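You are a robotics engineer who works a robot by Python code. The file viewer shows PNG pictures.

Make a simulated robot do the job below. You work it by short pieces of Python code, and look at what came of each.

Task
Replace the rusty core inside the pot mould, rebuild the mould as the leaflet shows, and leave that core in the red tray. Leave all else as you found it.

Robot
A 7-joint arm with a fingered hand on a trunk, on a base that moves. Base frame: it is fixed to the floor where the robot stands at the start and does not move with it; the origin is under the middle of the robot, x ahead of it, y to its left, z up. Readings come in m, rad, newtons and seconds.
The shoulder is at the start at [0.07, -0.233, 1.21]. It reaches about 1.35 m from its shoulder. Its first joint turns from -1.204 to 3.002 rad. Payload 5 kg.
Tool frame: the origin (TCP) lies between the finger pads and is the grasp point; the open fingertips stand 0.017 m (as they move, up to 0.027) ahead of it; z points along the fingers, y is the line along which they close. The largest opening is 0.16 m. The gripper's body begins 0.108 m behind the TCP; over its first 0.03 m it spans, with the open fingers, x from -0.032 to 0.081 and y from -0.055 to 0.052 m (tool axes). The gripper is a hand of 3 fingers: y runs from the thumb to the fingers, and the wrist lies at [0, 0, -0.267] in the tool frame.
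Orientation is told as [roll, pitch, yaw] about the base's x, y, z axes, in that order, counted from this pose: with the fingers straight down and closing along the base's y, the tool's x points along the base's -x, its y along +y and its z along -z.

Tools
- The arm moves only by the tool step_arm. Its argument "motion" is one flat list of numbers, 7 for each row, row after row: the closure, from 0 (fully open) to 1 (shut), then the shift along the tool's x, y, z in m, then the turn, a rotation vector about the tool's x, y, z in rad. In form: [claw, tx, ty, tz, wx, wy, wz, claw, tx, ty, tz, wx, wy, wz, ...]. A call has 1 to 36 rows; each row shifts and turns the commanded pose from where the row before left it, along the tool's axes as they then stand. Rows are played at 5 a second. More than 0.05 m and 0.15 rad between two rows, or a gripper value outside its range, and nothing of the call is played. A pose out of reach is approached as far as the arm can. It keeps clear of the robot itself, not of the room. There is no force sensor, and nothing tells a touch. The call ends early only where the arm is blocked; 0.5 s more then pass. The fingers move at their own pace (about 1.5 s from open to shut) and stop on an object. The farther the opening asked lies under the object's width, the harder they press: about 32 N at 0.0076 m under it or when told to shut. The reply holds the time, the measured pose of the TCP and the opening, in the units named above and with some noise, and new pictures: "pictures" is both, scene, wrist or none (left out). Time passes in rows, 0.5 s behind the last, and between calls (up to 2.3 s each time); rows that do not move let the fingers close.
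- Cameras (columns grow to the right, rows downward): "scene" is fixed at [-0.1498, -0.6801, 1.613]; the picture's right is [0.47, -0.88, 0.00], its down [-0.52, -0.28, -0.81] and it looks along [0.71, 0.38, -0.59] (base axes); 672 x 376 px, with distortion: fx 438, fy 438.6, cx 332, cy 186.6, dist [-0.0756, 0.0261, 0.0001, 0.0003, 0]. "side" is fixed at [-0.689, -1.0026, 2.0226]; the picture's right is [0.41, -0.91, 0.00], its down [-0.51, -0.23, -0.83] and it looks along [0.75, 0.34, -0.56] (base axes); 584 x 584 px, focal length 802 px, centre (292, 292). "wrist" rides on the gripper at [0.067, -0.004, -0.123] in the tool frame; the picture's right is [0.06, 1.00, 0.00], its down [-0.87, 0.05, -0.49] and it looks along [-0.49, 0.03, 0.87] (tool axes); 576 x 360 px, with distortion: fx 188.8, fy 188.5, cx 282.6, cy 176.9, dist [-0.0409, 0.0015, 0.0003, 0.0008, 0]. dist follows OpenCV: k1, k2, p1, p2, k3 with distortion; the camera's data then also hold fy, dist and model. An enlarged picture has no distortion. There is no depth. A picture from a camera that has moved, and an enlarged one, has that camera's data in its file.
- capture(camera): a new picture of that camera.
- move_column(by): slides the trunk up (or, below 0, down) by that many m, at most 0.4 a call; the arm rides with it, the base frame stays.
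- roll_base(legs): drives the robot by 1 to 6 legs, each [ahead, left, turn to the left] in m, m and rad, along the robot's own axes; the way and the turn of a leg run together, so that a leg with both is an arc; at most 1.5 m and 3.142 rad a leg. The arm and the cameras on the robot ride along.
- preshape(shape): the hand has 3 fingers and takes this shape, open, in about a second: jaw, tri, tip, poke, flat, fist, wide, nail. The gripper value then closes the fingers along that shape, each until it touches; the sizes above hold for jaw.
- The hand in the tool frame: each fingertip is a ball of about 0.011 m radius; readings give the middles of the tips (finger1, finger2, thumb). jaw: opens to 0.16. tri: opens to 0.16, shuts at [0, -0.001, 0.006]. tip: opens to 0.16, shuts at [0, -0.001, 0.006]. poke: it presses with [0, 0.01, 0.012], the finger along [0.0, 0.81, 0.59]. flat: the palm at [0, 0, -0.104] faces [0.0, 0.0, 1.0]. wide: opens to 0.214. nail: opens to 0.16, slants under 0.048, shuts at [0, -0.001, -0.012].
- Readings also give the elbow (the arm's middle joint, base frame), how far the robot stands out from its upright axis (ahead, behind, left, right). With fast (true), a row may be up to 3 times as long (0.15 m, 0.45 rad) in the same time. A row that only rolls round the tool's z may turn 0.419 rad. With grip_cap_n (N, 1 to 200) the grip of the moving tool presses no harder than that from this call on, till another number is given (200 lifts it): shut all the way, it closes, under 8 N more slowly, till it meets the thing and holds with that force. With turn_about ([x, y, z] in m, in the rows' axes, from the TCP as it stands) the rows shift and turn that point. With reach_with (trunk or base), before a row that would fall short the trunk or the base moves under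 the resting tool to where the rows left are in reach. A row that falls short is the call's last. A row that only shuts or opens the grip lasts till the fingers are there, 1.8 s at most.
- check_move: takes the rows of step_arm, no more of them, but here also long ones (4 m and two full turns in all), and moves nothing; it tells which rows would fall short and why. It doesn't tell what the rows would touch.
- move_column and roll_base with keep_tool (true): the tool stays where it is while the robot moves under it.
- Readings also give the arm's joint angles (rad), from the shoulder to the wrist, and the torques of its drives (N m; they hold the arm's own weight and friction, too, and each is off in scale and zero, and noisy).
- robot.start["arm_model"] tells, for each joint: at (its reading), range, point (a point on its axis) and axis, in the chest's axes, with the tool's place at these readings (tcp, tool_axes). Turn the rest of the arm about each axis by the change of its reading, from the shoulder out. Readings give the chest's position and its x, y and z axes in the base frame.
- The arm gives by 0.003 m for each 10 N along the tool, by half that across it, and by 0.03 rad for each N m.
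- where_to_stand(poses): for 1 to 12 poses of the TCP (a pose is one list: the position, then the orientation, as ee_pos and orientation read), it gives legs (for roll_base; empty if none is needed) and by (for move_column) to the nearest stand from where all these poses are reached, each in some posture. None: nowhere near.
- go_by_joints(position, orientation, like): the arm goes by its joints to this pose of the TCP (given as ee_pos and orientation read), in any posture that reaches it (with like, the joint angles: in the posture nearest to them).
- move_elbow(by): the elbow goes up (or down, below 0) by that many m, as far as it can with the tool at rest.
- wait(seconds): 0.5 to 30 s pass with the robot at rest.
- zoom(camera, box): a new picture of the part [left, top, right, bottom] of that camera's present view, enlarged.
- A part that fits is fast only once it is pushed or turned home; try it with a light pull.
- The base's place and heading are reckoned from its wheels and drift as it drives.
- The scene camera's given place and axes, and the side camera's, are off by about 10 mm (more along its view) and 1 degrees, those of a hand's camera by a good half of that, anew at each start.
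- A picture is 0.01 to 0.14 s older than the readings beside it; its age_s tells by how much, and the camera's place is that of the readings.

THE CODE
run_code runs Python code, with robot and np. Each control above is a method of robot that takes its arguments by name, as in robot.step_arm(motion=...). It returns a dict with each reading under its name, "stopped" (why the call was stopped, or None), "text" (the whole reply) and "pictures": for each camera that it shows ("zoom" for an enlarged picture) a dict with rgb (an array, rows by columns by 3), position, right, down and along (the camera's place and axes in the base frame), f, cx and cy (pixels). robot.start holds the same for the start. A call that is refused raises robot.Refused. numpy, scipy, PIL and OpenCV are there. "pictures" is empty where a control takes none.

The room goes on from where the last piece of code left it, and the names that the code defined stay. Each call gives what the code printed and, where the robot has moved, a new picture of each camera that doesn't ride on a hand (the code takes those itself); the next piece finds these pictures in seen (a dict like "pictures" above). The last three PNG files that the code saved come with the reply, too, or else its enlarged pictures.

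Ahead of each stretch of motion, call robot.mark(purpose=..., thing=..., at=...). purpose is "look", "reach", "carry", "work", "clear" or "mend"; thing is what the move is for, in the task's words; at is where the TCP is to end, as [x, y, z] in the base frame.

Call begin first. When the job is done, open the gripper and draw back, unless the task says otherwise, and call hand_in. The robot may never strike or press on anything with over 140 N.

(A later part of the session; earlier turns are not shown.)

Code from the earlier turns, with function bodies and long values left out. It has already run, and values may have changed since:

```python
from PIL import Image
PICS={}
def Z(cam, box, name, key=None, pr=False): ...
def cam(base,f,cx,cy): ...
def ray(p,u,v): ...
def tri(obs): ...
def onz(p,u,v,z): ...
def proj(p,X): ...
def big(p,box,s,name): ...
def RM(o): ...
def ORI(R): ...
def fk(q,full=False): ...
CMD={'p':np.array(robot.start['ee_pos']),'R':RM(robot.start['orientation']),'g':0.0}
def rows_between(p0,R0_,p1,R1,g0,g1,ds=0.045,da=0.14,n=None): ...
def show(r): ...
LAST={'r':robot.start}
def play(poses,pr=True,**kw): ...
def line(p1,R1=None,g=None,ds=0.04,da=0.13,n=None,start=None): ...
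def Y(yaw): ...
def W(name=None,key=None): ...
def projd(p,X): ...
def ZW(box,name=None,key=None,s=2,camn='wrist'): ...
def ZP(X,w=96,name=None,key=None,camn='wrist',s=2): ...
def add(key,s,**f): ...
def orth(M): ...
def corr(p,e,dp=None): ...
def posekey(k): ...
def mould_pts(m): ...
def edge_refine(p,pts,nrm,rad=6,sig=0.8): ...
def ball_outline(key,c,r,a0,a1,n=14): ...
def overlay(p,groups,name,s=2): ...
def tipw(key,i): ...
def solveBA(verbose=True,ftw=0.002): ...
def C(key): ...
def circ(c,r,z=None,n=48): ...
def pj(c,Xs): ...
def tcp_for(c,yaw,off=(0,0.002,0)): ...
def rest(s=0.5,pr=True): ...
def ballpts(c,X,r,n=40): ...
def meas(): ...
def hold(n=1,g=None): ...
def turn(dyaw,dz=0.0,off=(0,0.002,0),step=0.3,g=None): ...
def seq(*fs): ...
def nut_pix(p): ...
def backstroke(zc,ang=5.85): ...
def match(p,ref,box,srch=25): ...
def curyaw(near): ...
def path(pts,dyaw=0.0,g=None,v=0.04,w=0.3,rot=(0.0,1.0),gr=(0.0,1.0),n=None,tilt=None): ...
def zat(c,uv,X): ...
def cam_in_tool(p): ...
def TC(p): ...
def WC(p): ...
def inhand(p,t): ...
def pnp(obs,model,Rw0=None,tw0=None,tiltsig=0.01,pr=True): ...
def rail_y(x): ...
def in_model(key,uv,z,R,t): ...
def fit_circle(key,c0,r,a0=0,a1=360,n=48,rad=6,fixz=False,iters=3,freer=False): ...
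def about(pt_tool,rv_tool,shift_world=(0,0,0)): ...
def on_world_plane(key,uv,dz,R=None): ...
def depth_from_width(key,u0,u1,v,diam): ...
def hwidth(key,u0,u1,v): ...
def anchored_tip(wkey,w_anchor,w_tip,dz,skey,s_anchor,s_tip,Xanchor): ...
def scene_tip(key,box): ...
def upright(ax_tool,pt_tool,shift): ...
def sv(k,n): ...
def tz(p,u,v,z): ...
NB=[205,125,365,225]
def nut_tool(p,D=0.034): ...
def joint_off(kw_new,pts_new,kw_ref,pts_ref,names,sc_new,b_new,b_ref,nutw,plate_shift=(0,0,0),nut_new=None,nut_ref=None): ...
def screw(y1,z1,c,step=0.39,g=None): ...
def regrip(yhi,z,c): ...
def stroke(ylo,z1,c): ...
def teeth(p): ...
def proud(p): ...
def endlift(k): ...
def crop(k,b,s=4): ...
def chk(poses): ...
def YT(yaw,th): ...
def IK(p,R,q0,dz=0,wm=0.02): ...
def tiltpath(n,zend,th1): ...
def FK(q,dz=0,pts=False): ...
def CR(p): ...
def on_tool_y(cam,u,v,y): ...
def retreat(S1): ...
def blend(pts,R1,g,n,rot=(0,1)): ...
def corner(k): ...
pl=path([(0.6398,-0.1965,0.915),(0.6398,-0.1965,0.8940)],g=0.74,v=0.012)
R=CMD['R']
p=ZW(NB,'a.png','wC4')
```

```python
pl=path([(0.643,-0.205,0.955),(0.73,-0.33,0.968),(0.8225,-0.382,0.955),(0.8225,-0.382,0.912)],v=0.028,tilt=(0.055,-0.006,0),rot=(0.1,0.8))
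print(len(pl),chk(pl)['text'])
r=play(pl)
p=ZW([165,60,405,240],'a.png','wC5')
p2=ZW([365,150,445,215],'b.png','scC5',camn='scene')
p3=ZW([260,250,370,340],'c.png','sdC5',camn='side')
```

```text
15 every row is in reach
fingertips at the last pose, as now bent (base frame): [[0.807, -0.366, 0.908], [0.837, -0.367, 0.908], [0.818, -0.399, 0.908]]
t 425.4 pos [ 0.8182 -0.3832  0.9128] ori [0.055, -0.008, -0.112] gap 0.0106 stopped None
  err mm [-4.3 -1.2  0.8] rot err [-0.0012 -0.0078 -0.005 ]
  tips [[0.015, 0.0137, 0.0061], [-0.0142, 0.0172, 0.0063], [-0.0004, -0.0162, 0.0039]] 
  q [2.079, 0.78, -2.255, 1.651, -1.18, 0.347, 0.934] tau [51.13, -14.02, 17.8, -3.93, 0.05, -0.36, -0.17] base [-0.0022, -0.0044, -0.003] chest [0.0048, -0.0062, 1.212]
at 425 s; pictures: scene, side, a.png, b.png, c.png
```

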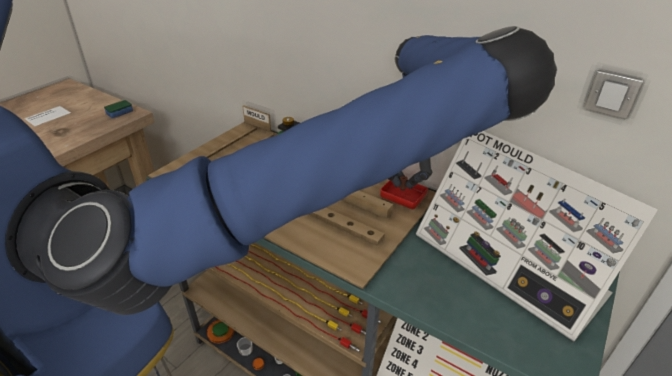

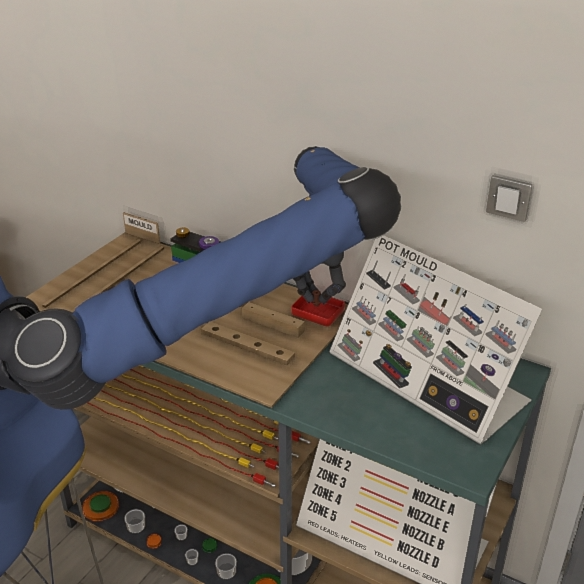

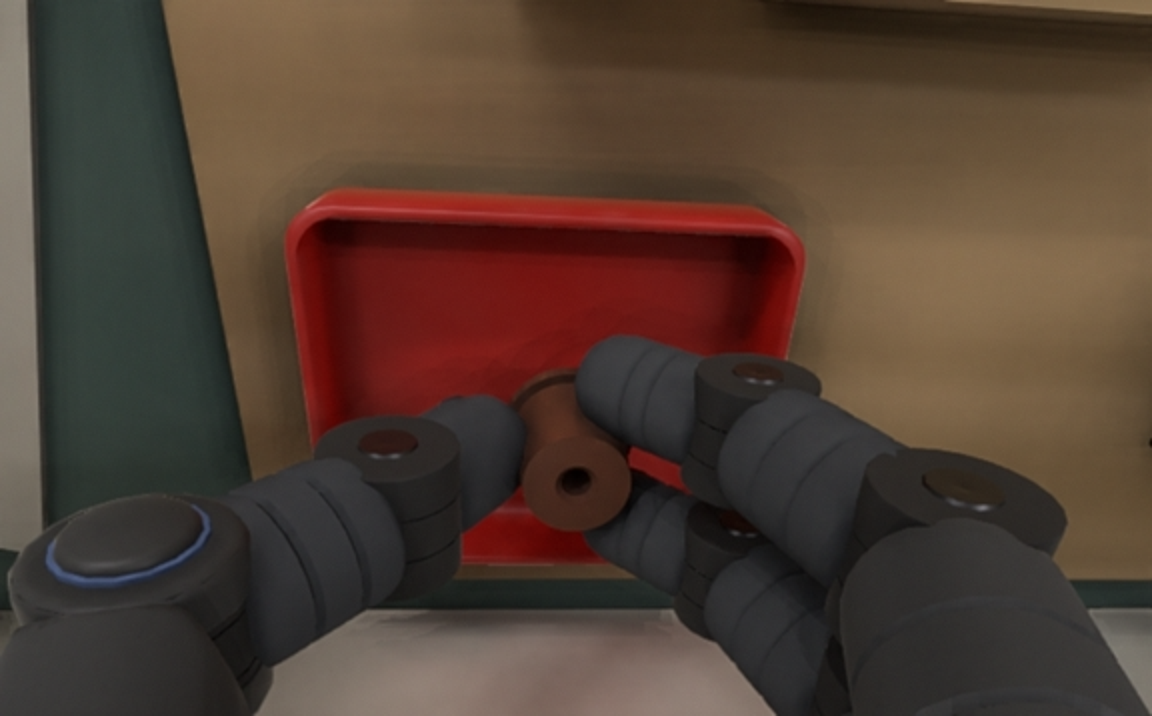

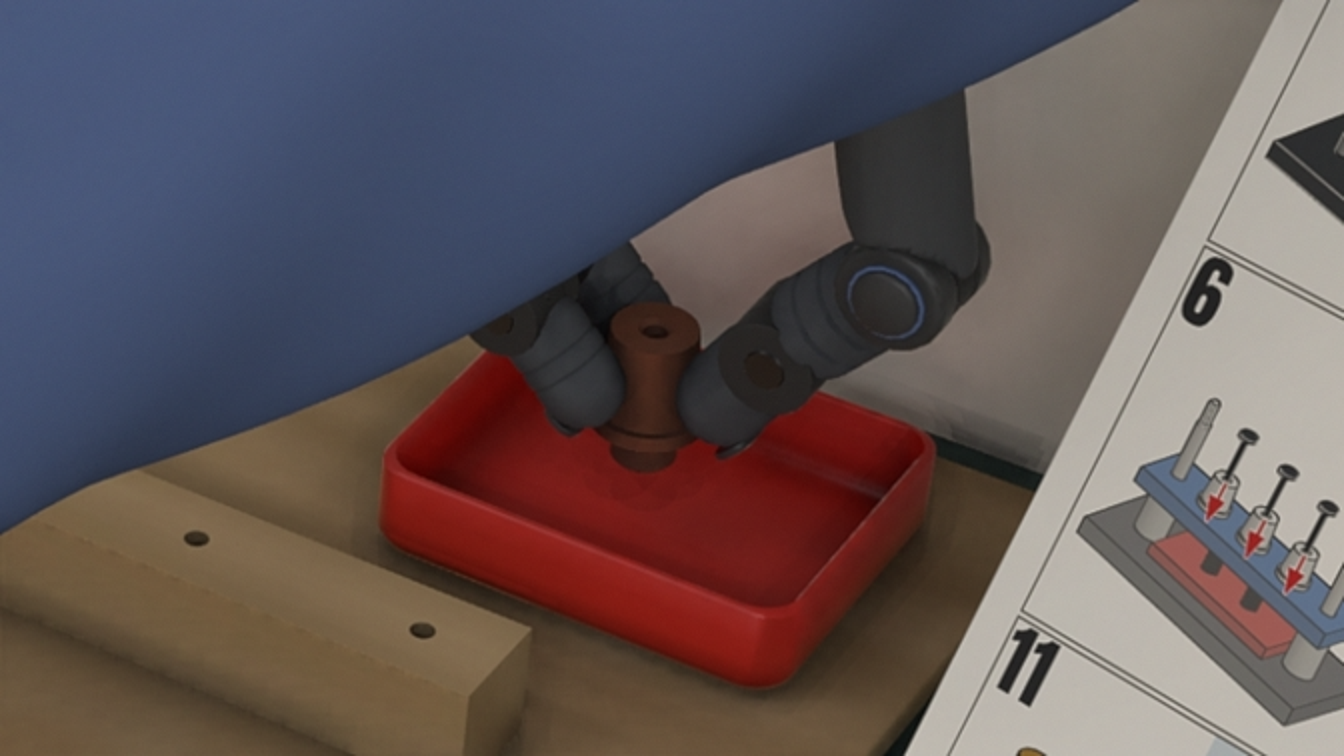

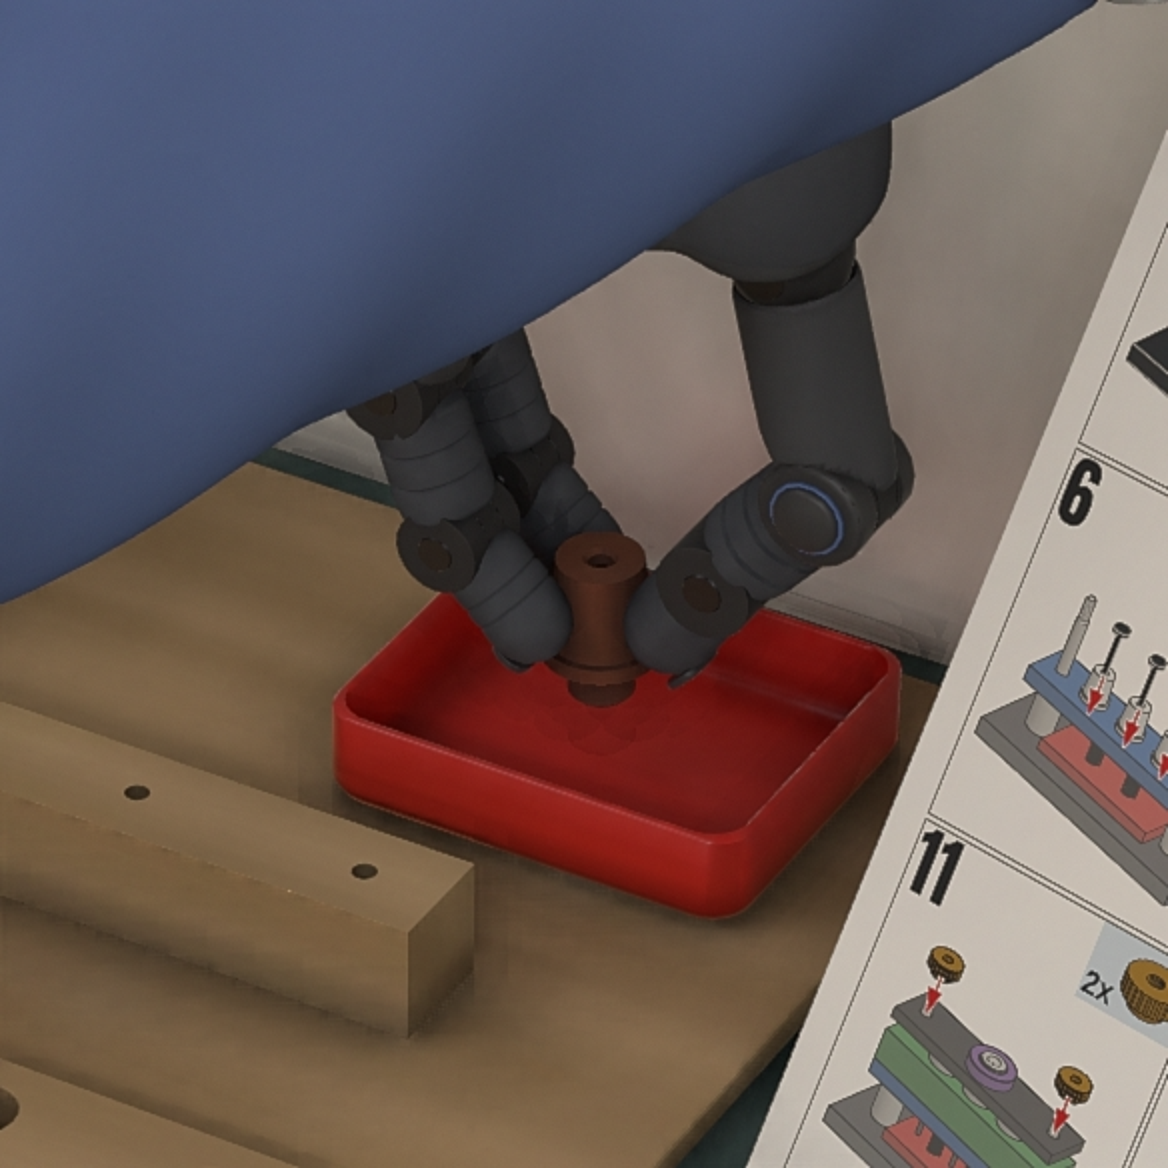

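```python
R=CMD['R']
r=play([(np.array([0.8235,-0.3815,z]),R,1.0) for z in (0.906,0.901,0.897,0.894,0.8918)])
p=ZW(NB,'a.png','wC6')
p2=ZW([365,150,445,215],'b.png','scC6',camn='scene')
p3=ZW([260,250,370,340],'c.png','sdC6',camn='side')
```

```text
t 426.5 pos [ 0.8218 -0.384   0.8942] ori [0.057, -0.01, -0.112] gap 0.0107 stopped None
  err mm [-1.7 -2.5  2.4] rot err [ 0.0006 -0.01   -0.005 ]
  tips [[0.015, 0.0137, 0.0061], [-0.0142, 0.0172, 0.0063], [-0.0004, -0.0162, 0.0039]] 
  q [2.021, 0.796, -2.196, 1.639, -1.206, 0.311, 0.92] tau [46.89, -11.68, 16.59, -3.58, -0.39, -0.54, -0.19] base [-0.0022, -0.0044, -0.003] chest [0.0071, -0.0055, 1.2089]
at 427 s; pictures: scene, side, a.png, b.png, c.png
```

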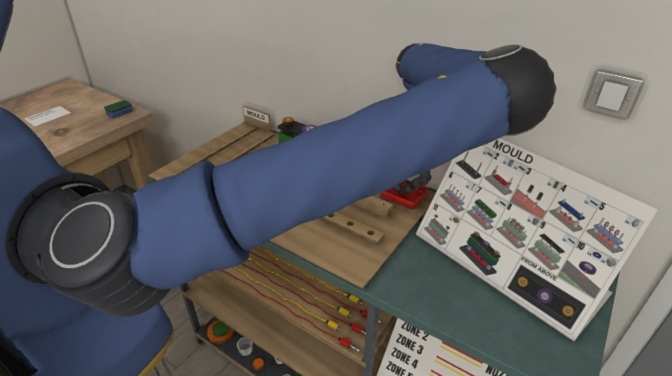

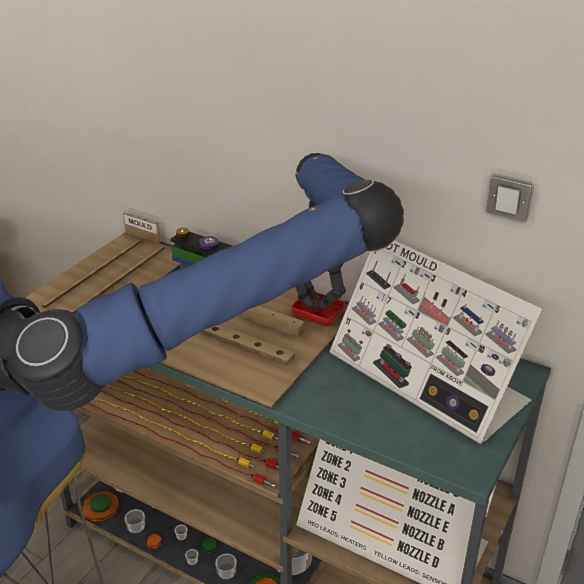

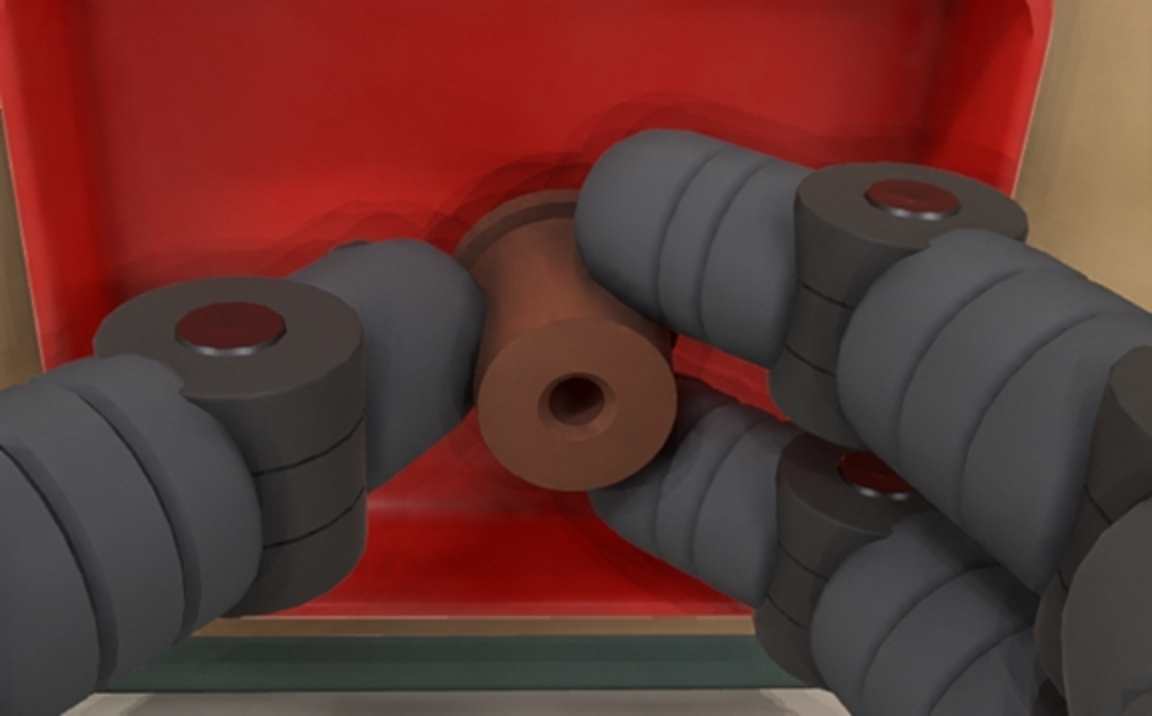

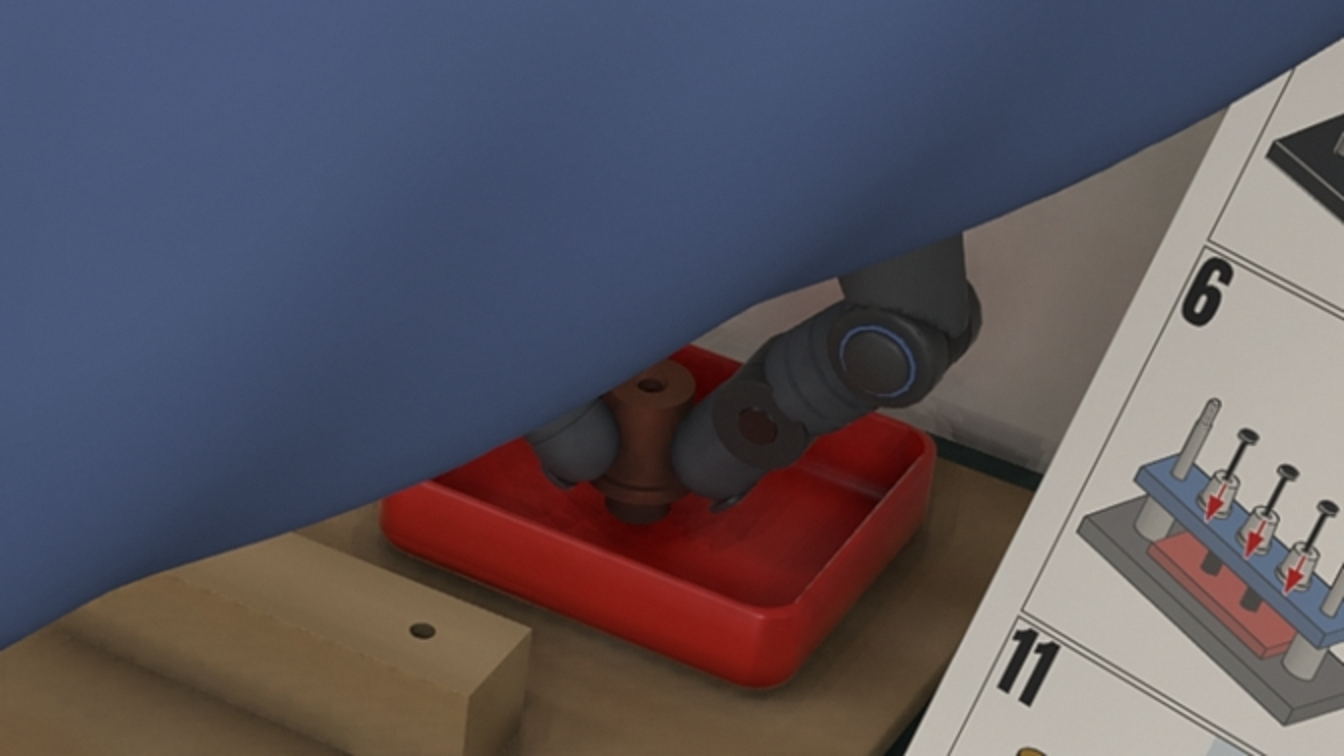

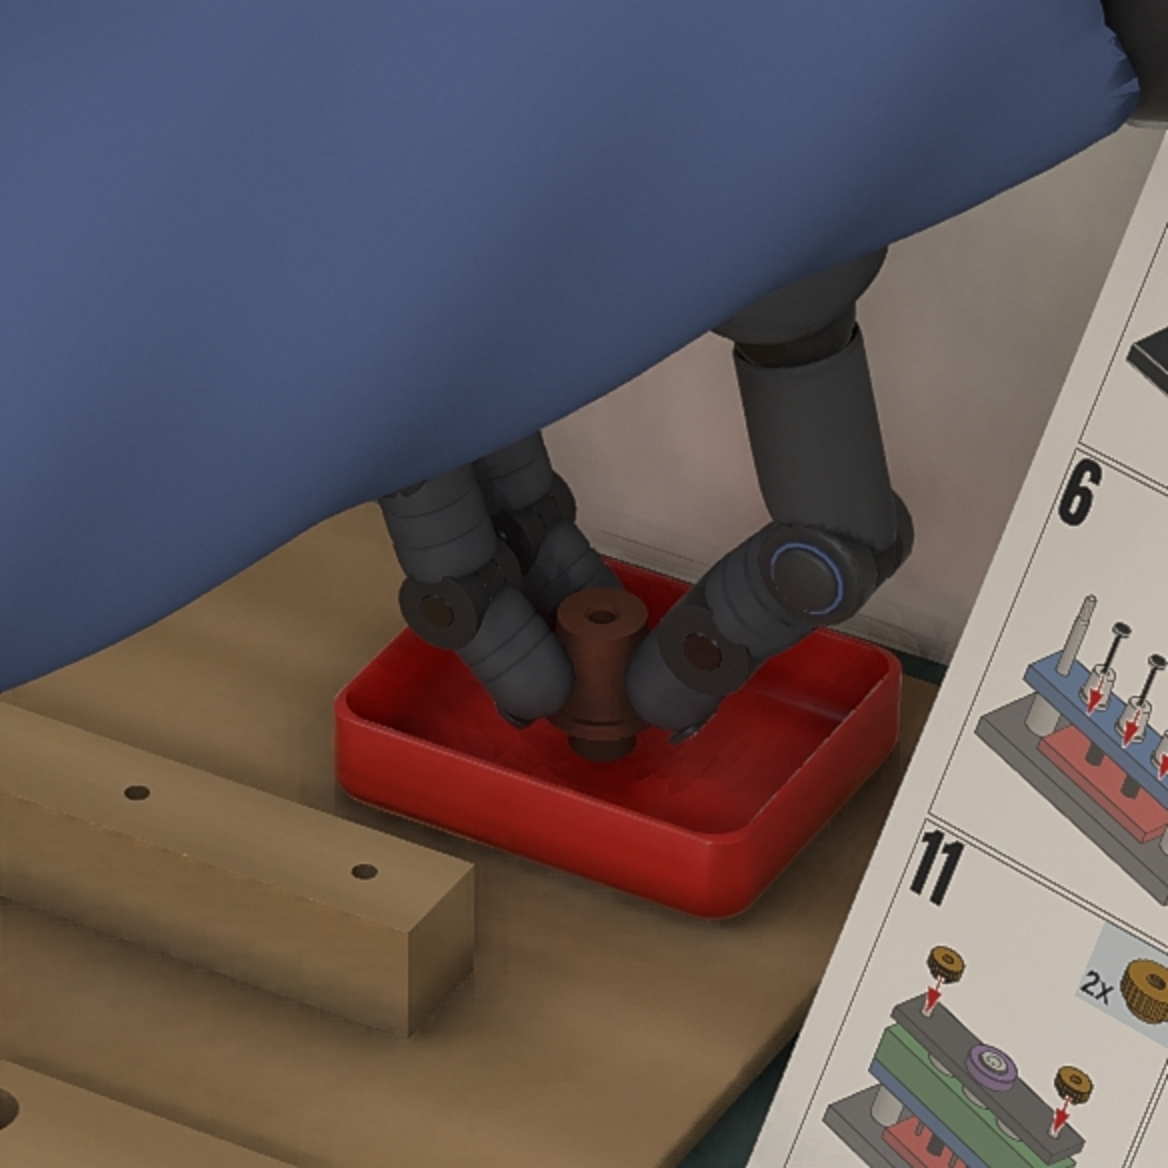

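```python
print(robot.start['ee_pos'],robot.start['orientation'],robot.start['elbow'])
robot.mark(purpose='clear',thing='rusty core',at=[0.60,-0.25,1.13])
p0=CMD['p'].copy();p0[2]+=0.0006
play([(CMD['p'].copy(),R,0.88),(p0,R,0.79),(p0,R,0.79)],pr=False)
p=ZW(NB,'a.png','wC7');show(LAST['r'])
```

```text
[0.4581, 0.3666, 1.1191] [0.0, 0.003, 0.0] [0.475, -0.0647, 1.562]
t 428.3 pos [ 0.8212 -0.3822  0.8927] ori [0.055, -0.01, -0.112] gap 0.0328 stopped None
  err mm [-2.3 -0.7  0.3] rot err [-0.0014 -0.0098 -0.005 ]
  tips [[0.0146, 0.0266, 0.0058], [-0.0154, 0.0277, 0.0069], [-0.0007, -0.0279, 0.0052]] 
  q [2.021, 0.794, -2.196, 1.641, -1.204, 0.309, 0.92] tau [49.93, -12.4, 17.91, -3.75, 0.07, -0.19, -0.2] base [-0.0022, -0.0044, -0.003] chest [0.0072, -0.0054, 1.2088]
at 428 s; pictures: scene, side, a.png
```

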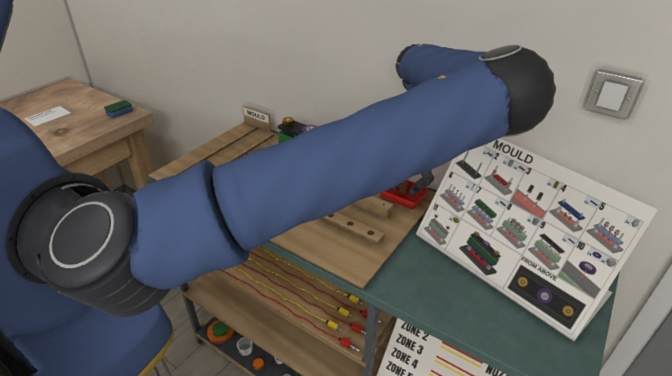

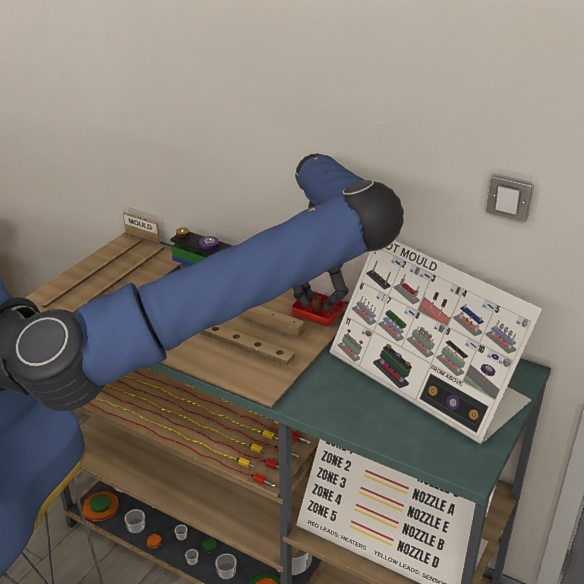

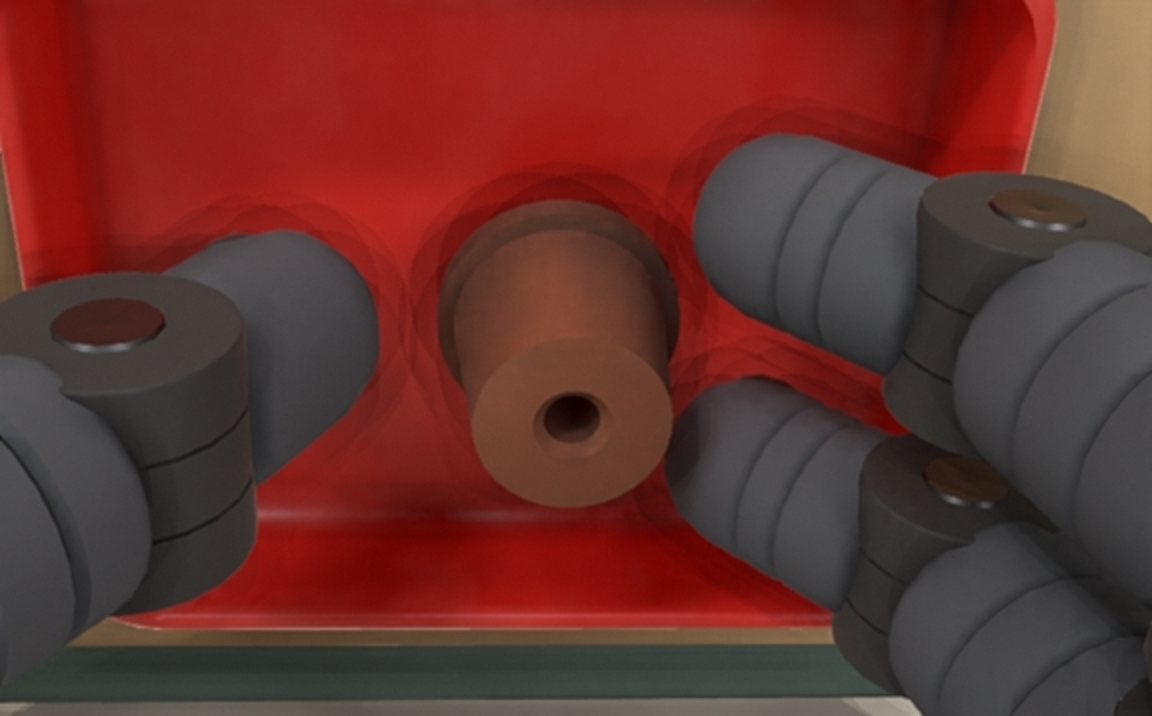

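```python
pl=path([(0.8235,-0.3815,0.95),(0.81,-0.37,1.02),(0.70,-0.24,1.12),(0.60,-0.12,1.14)],g=0.0,v=0.04,tilt=(-0.055,0.006,0),rot=(0.3,0.9),gr=(0.4,1.0))
print(len(pl),chk(pl)['text'])
for q in pl[:7]:print(q[0].round(3),round(q[2],2),end=' ')
r=play(pl)
p=W('a.png','wEnd')
p2=ZW([265,105,365,195],'b.png','scEnd',camn='scene')
```

```text
16 every row is in reach
fingertips at the last pose, as now bent (base frame): [[0.587, -0.091, 1.134], [0.617, -0.094, 1.134], [0.595, -0.148, 1.136]]
[ 0.823 -0.381  0.906] 0.79 [ 0.823 -0.381  0.926] 0.79 [ 0.821 -0.38   0.952] 0.79 [ 0.817 -0.376  0.982] 0.79 [ 0.806 -0.365  1.011] 0.79 [ 0.789 -0.344  1.036] 0.79 [ 0.768 -0.321  1.058] 0.74 t 432.0 pos [ 0.5987 -0.1205  1.1411] ori [-0.002, -0.006, -0.117] gap 0.1581 stopped None
  err mm [-1.3 -0.5  1.1] rot err [-0.0027 -0.0057 -0.01  ]
  tips [[0.0154, 0.0893, 0.0059], [-0.0158, 0.0888, 0.0063], [-0.0007, -0.0899, 0.0057]] 
  q [2.452, 0.559, -2.026, 2.133, -1.225, 0.632, 1.63] tau [37.86, -9.47, 14.08, -9.07, -0.15, -0.4, -0.19] base [-0.0022, -0.0044, -0.003] chest [0.0053, -0.0038, 1.2082]
at 432 s; pictures: scene, side, a.png, b.png
```

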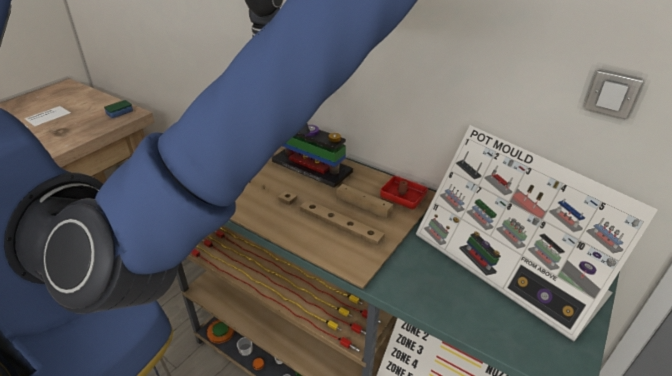

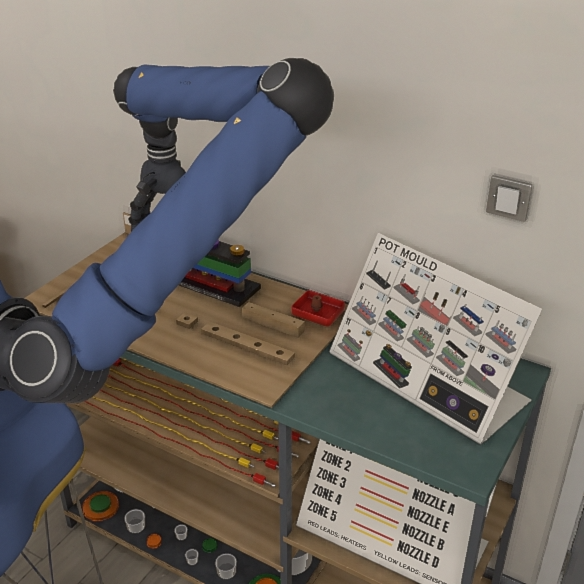

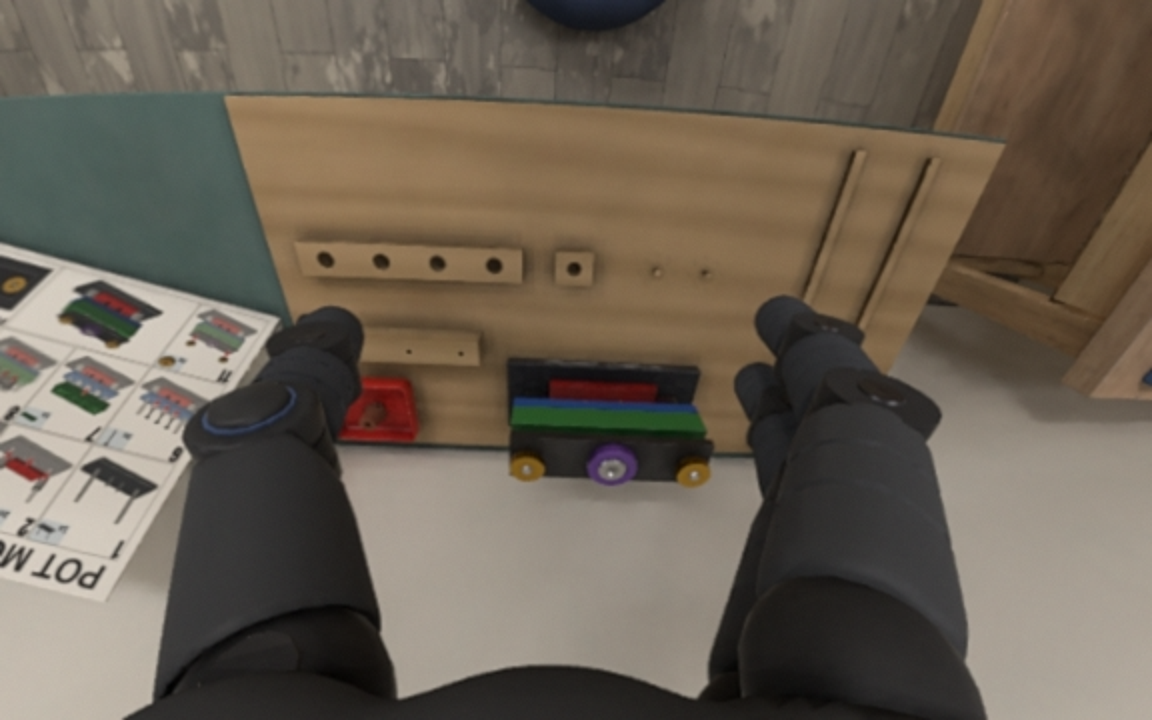

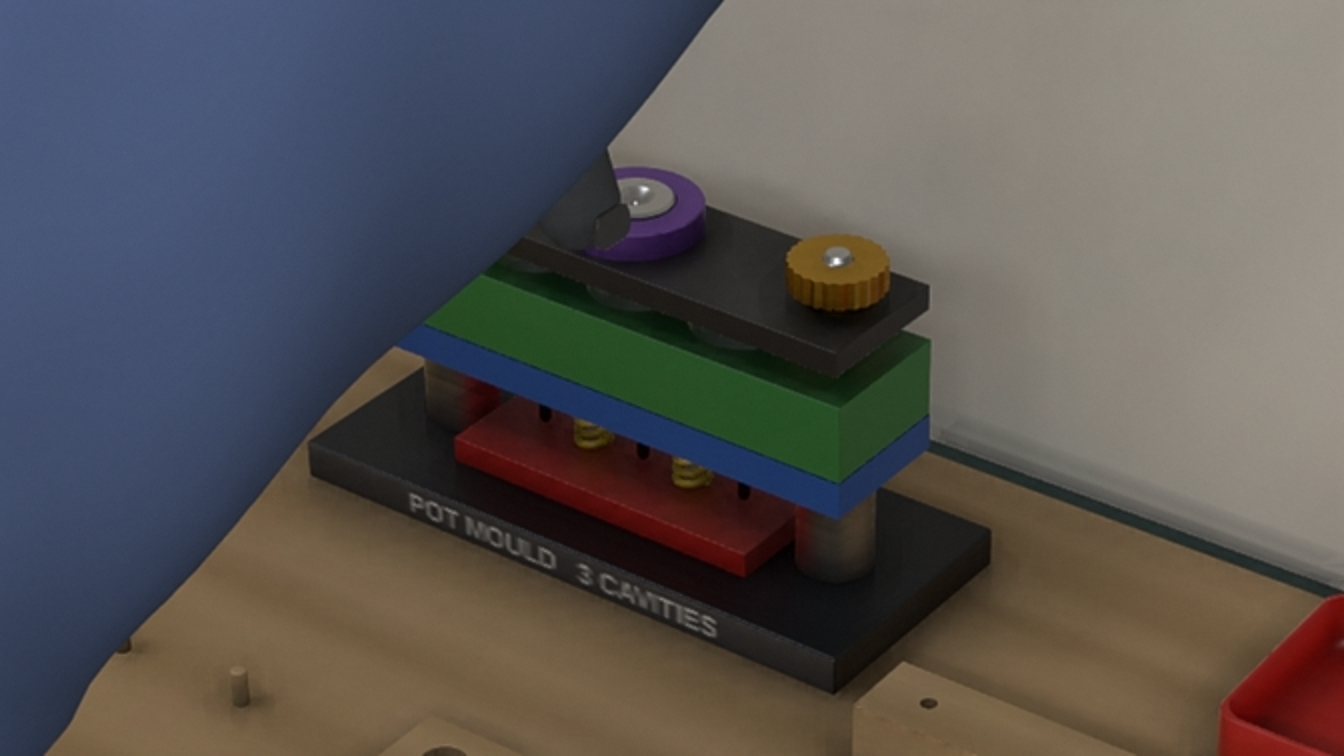

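```python
p=ZW([245,165,370,255],None,'wEnd2')
Image.fromarray(p['rgb'][::-1,::-1]).resize((p['rgb'].shape[1]*2,p['rgb'].shape[0]*2),Image.BICUBIC).save('a.png')
p2=ZW([275,100,345,150],'b.png','scEnd2',camn='scene')
a=PICS['sc19']['rgb'];b=p2['rgb']
Image.fromarray(np.vstack([a[180:378,250:672],b[180:378,250:672]])).resize((422*3,396*3),Image.BICUBIC).save('b.png')
for nm,bx in (('nut',(476,244,572,314)),('plate near corner',(505,340,560,375)),('plate far corner',(575,280,612,322)),('green far',(575,330,612,372)),('ring',(345,190,408,272))):
    print(nm,(match(p2,PICS['sc19'],bx,srch=6)[0]*2).round(1))
s0=robot.start['pictures']['side']['rgb'];s1=robot.capture(camera='side')['pictures']['side']['rgb']
Image.fromarray(np.hstack([s0,s1])).save('c.png')
```

```text
nut [-1.4  3.4]
plate near corner [-9.4  3.8]
plate far corner [-4.7  5.1]
green far [1.7 4.1]
ring [-3.  -2.6]
at 432 s; pictures: a.png, b.png, c.png
```

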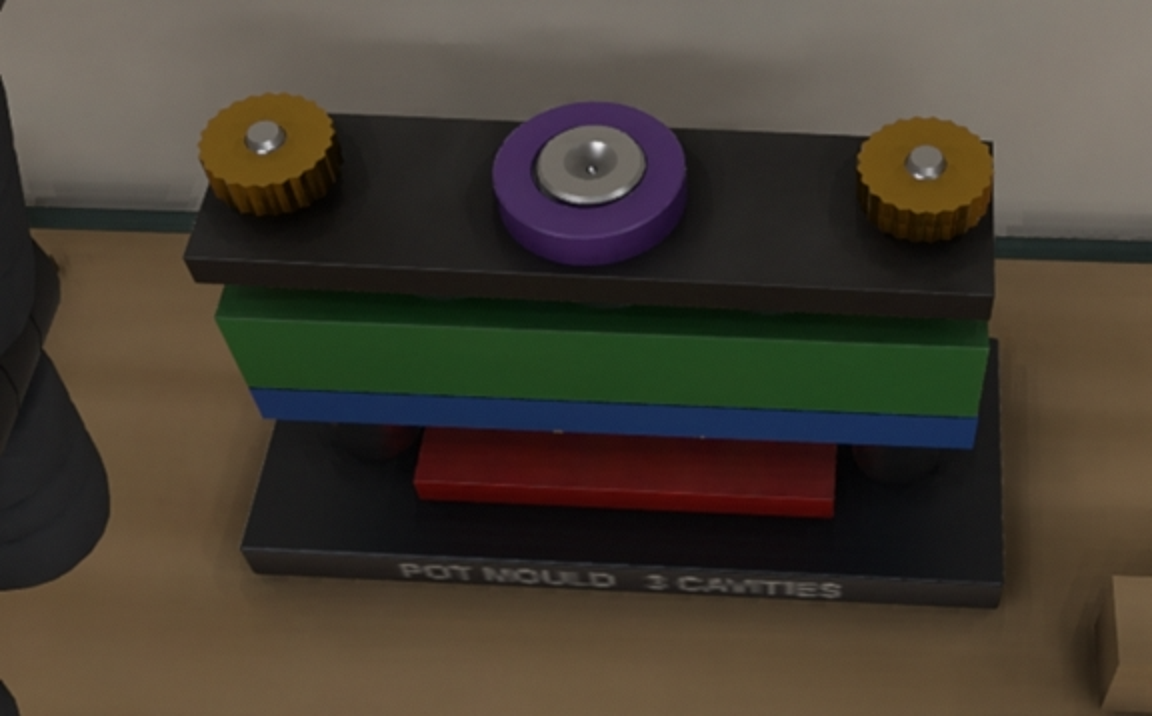

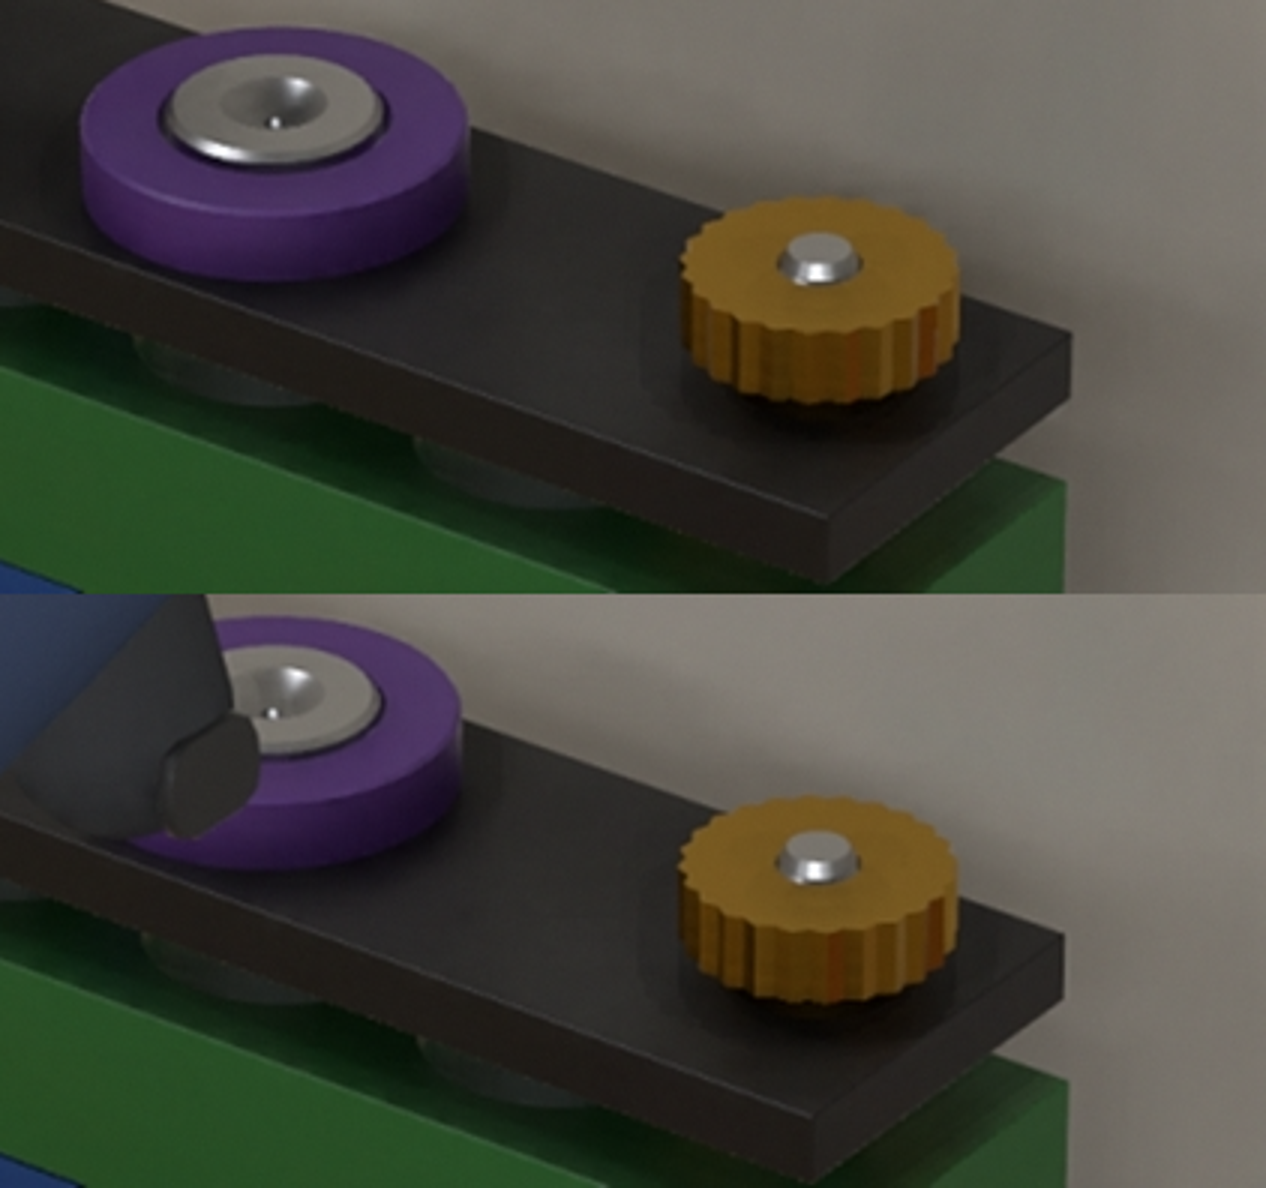

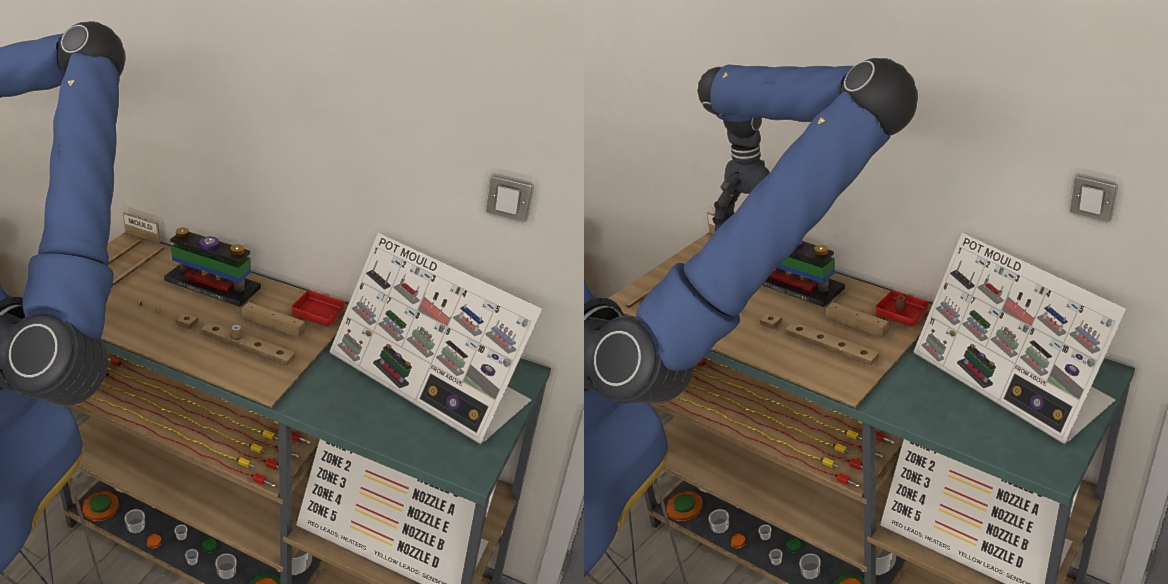

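Request:
hand_in()

```text
Handed in.
```

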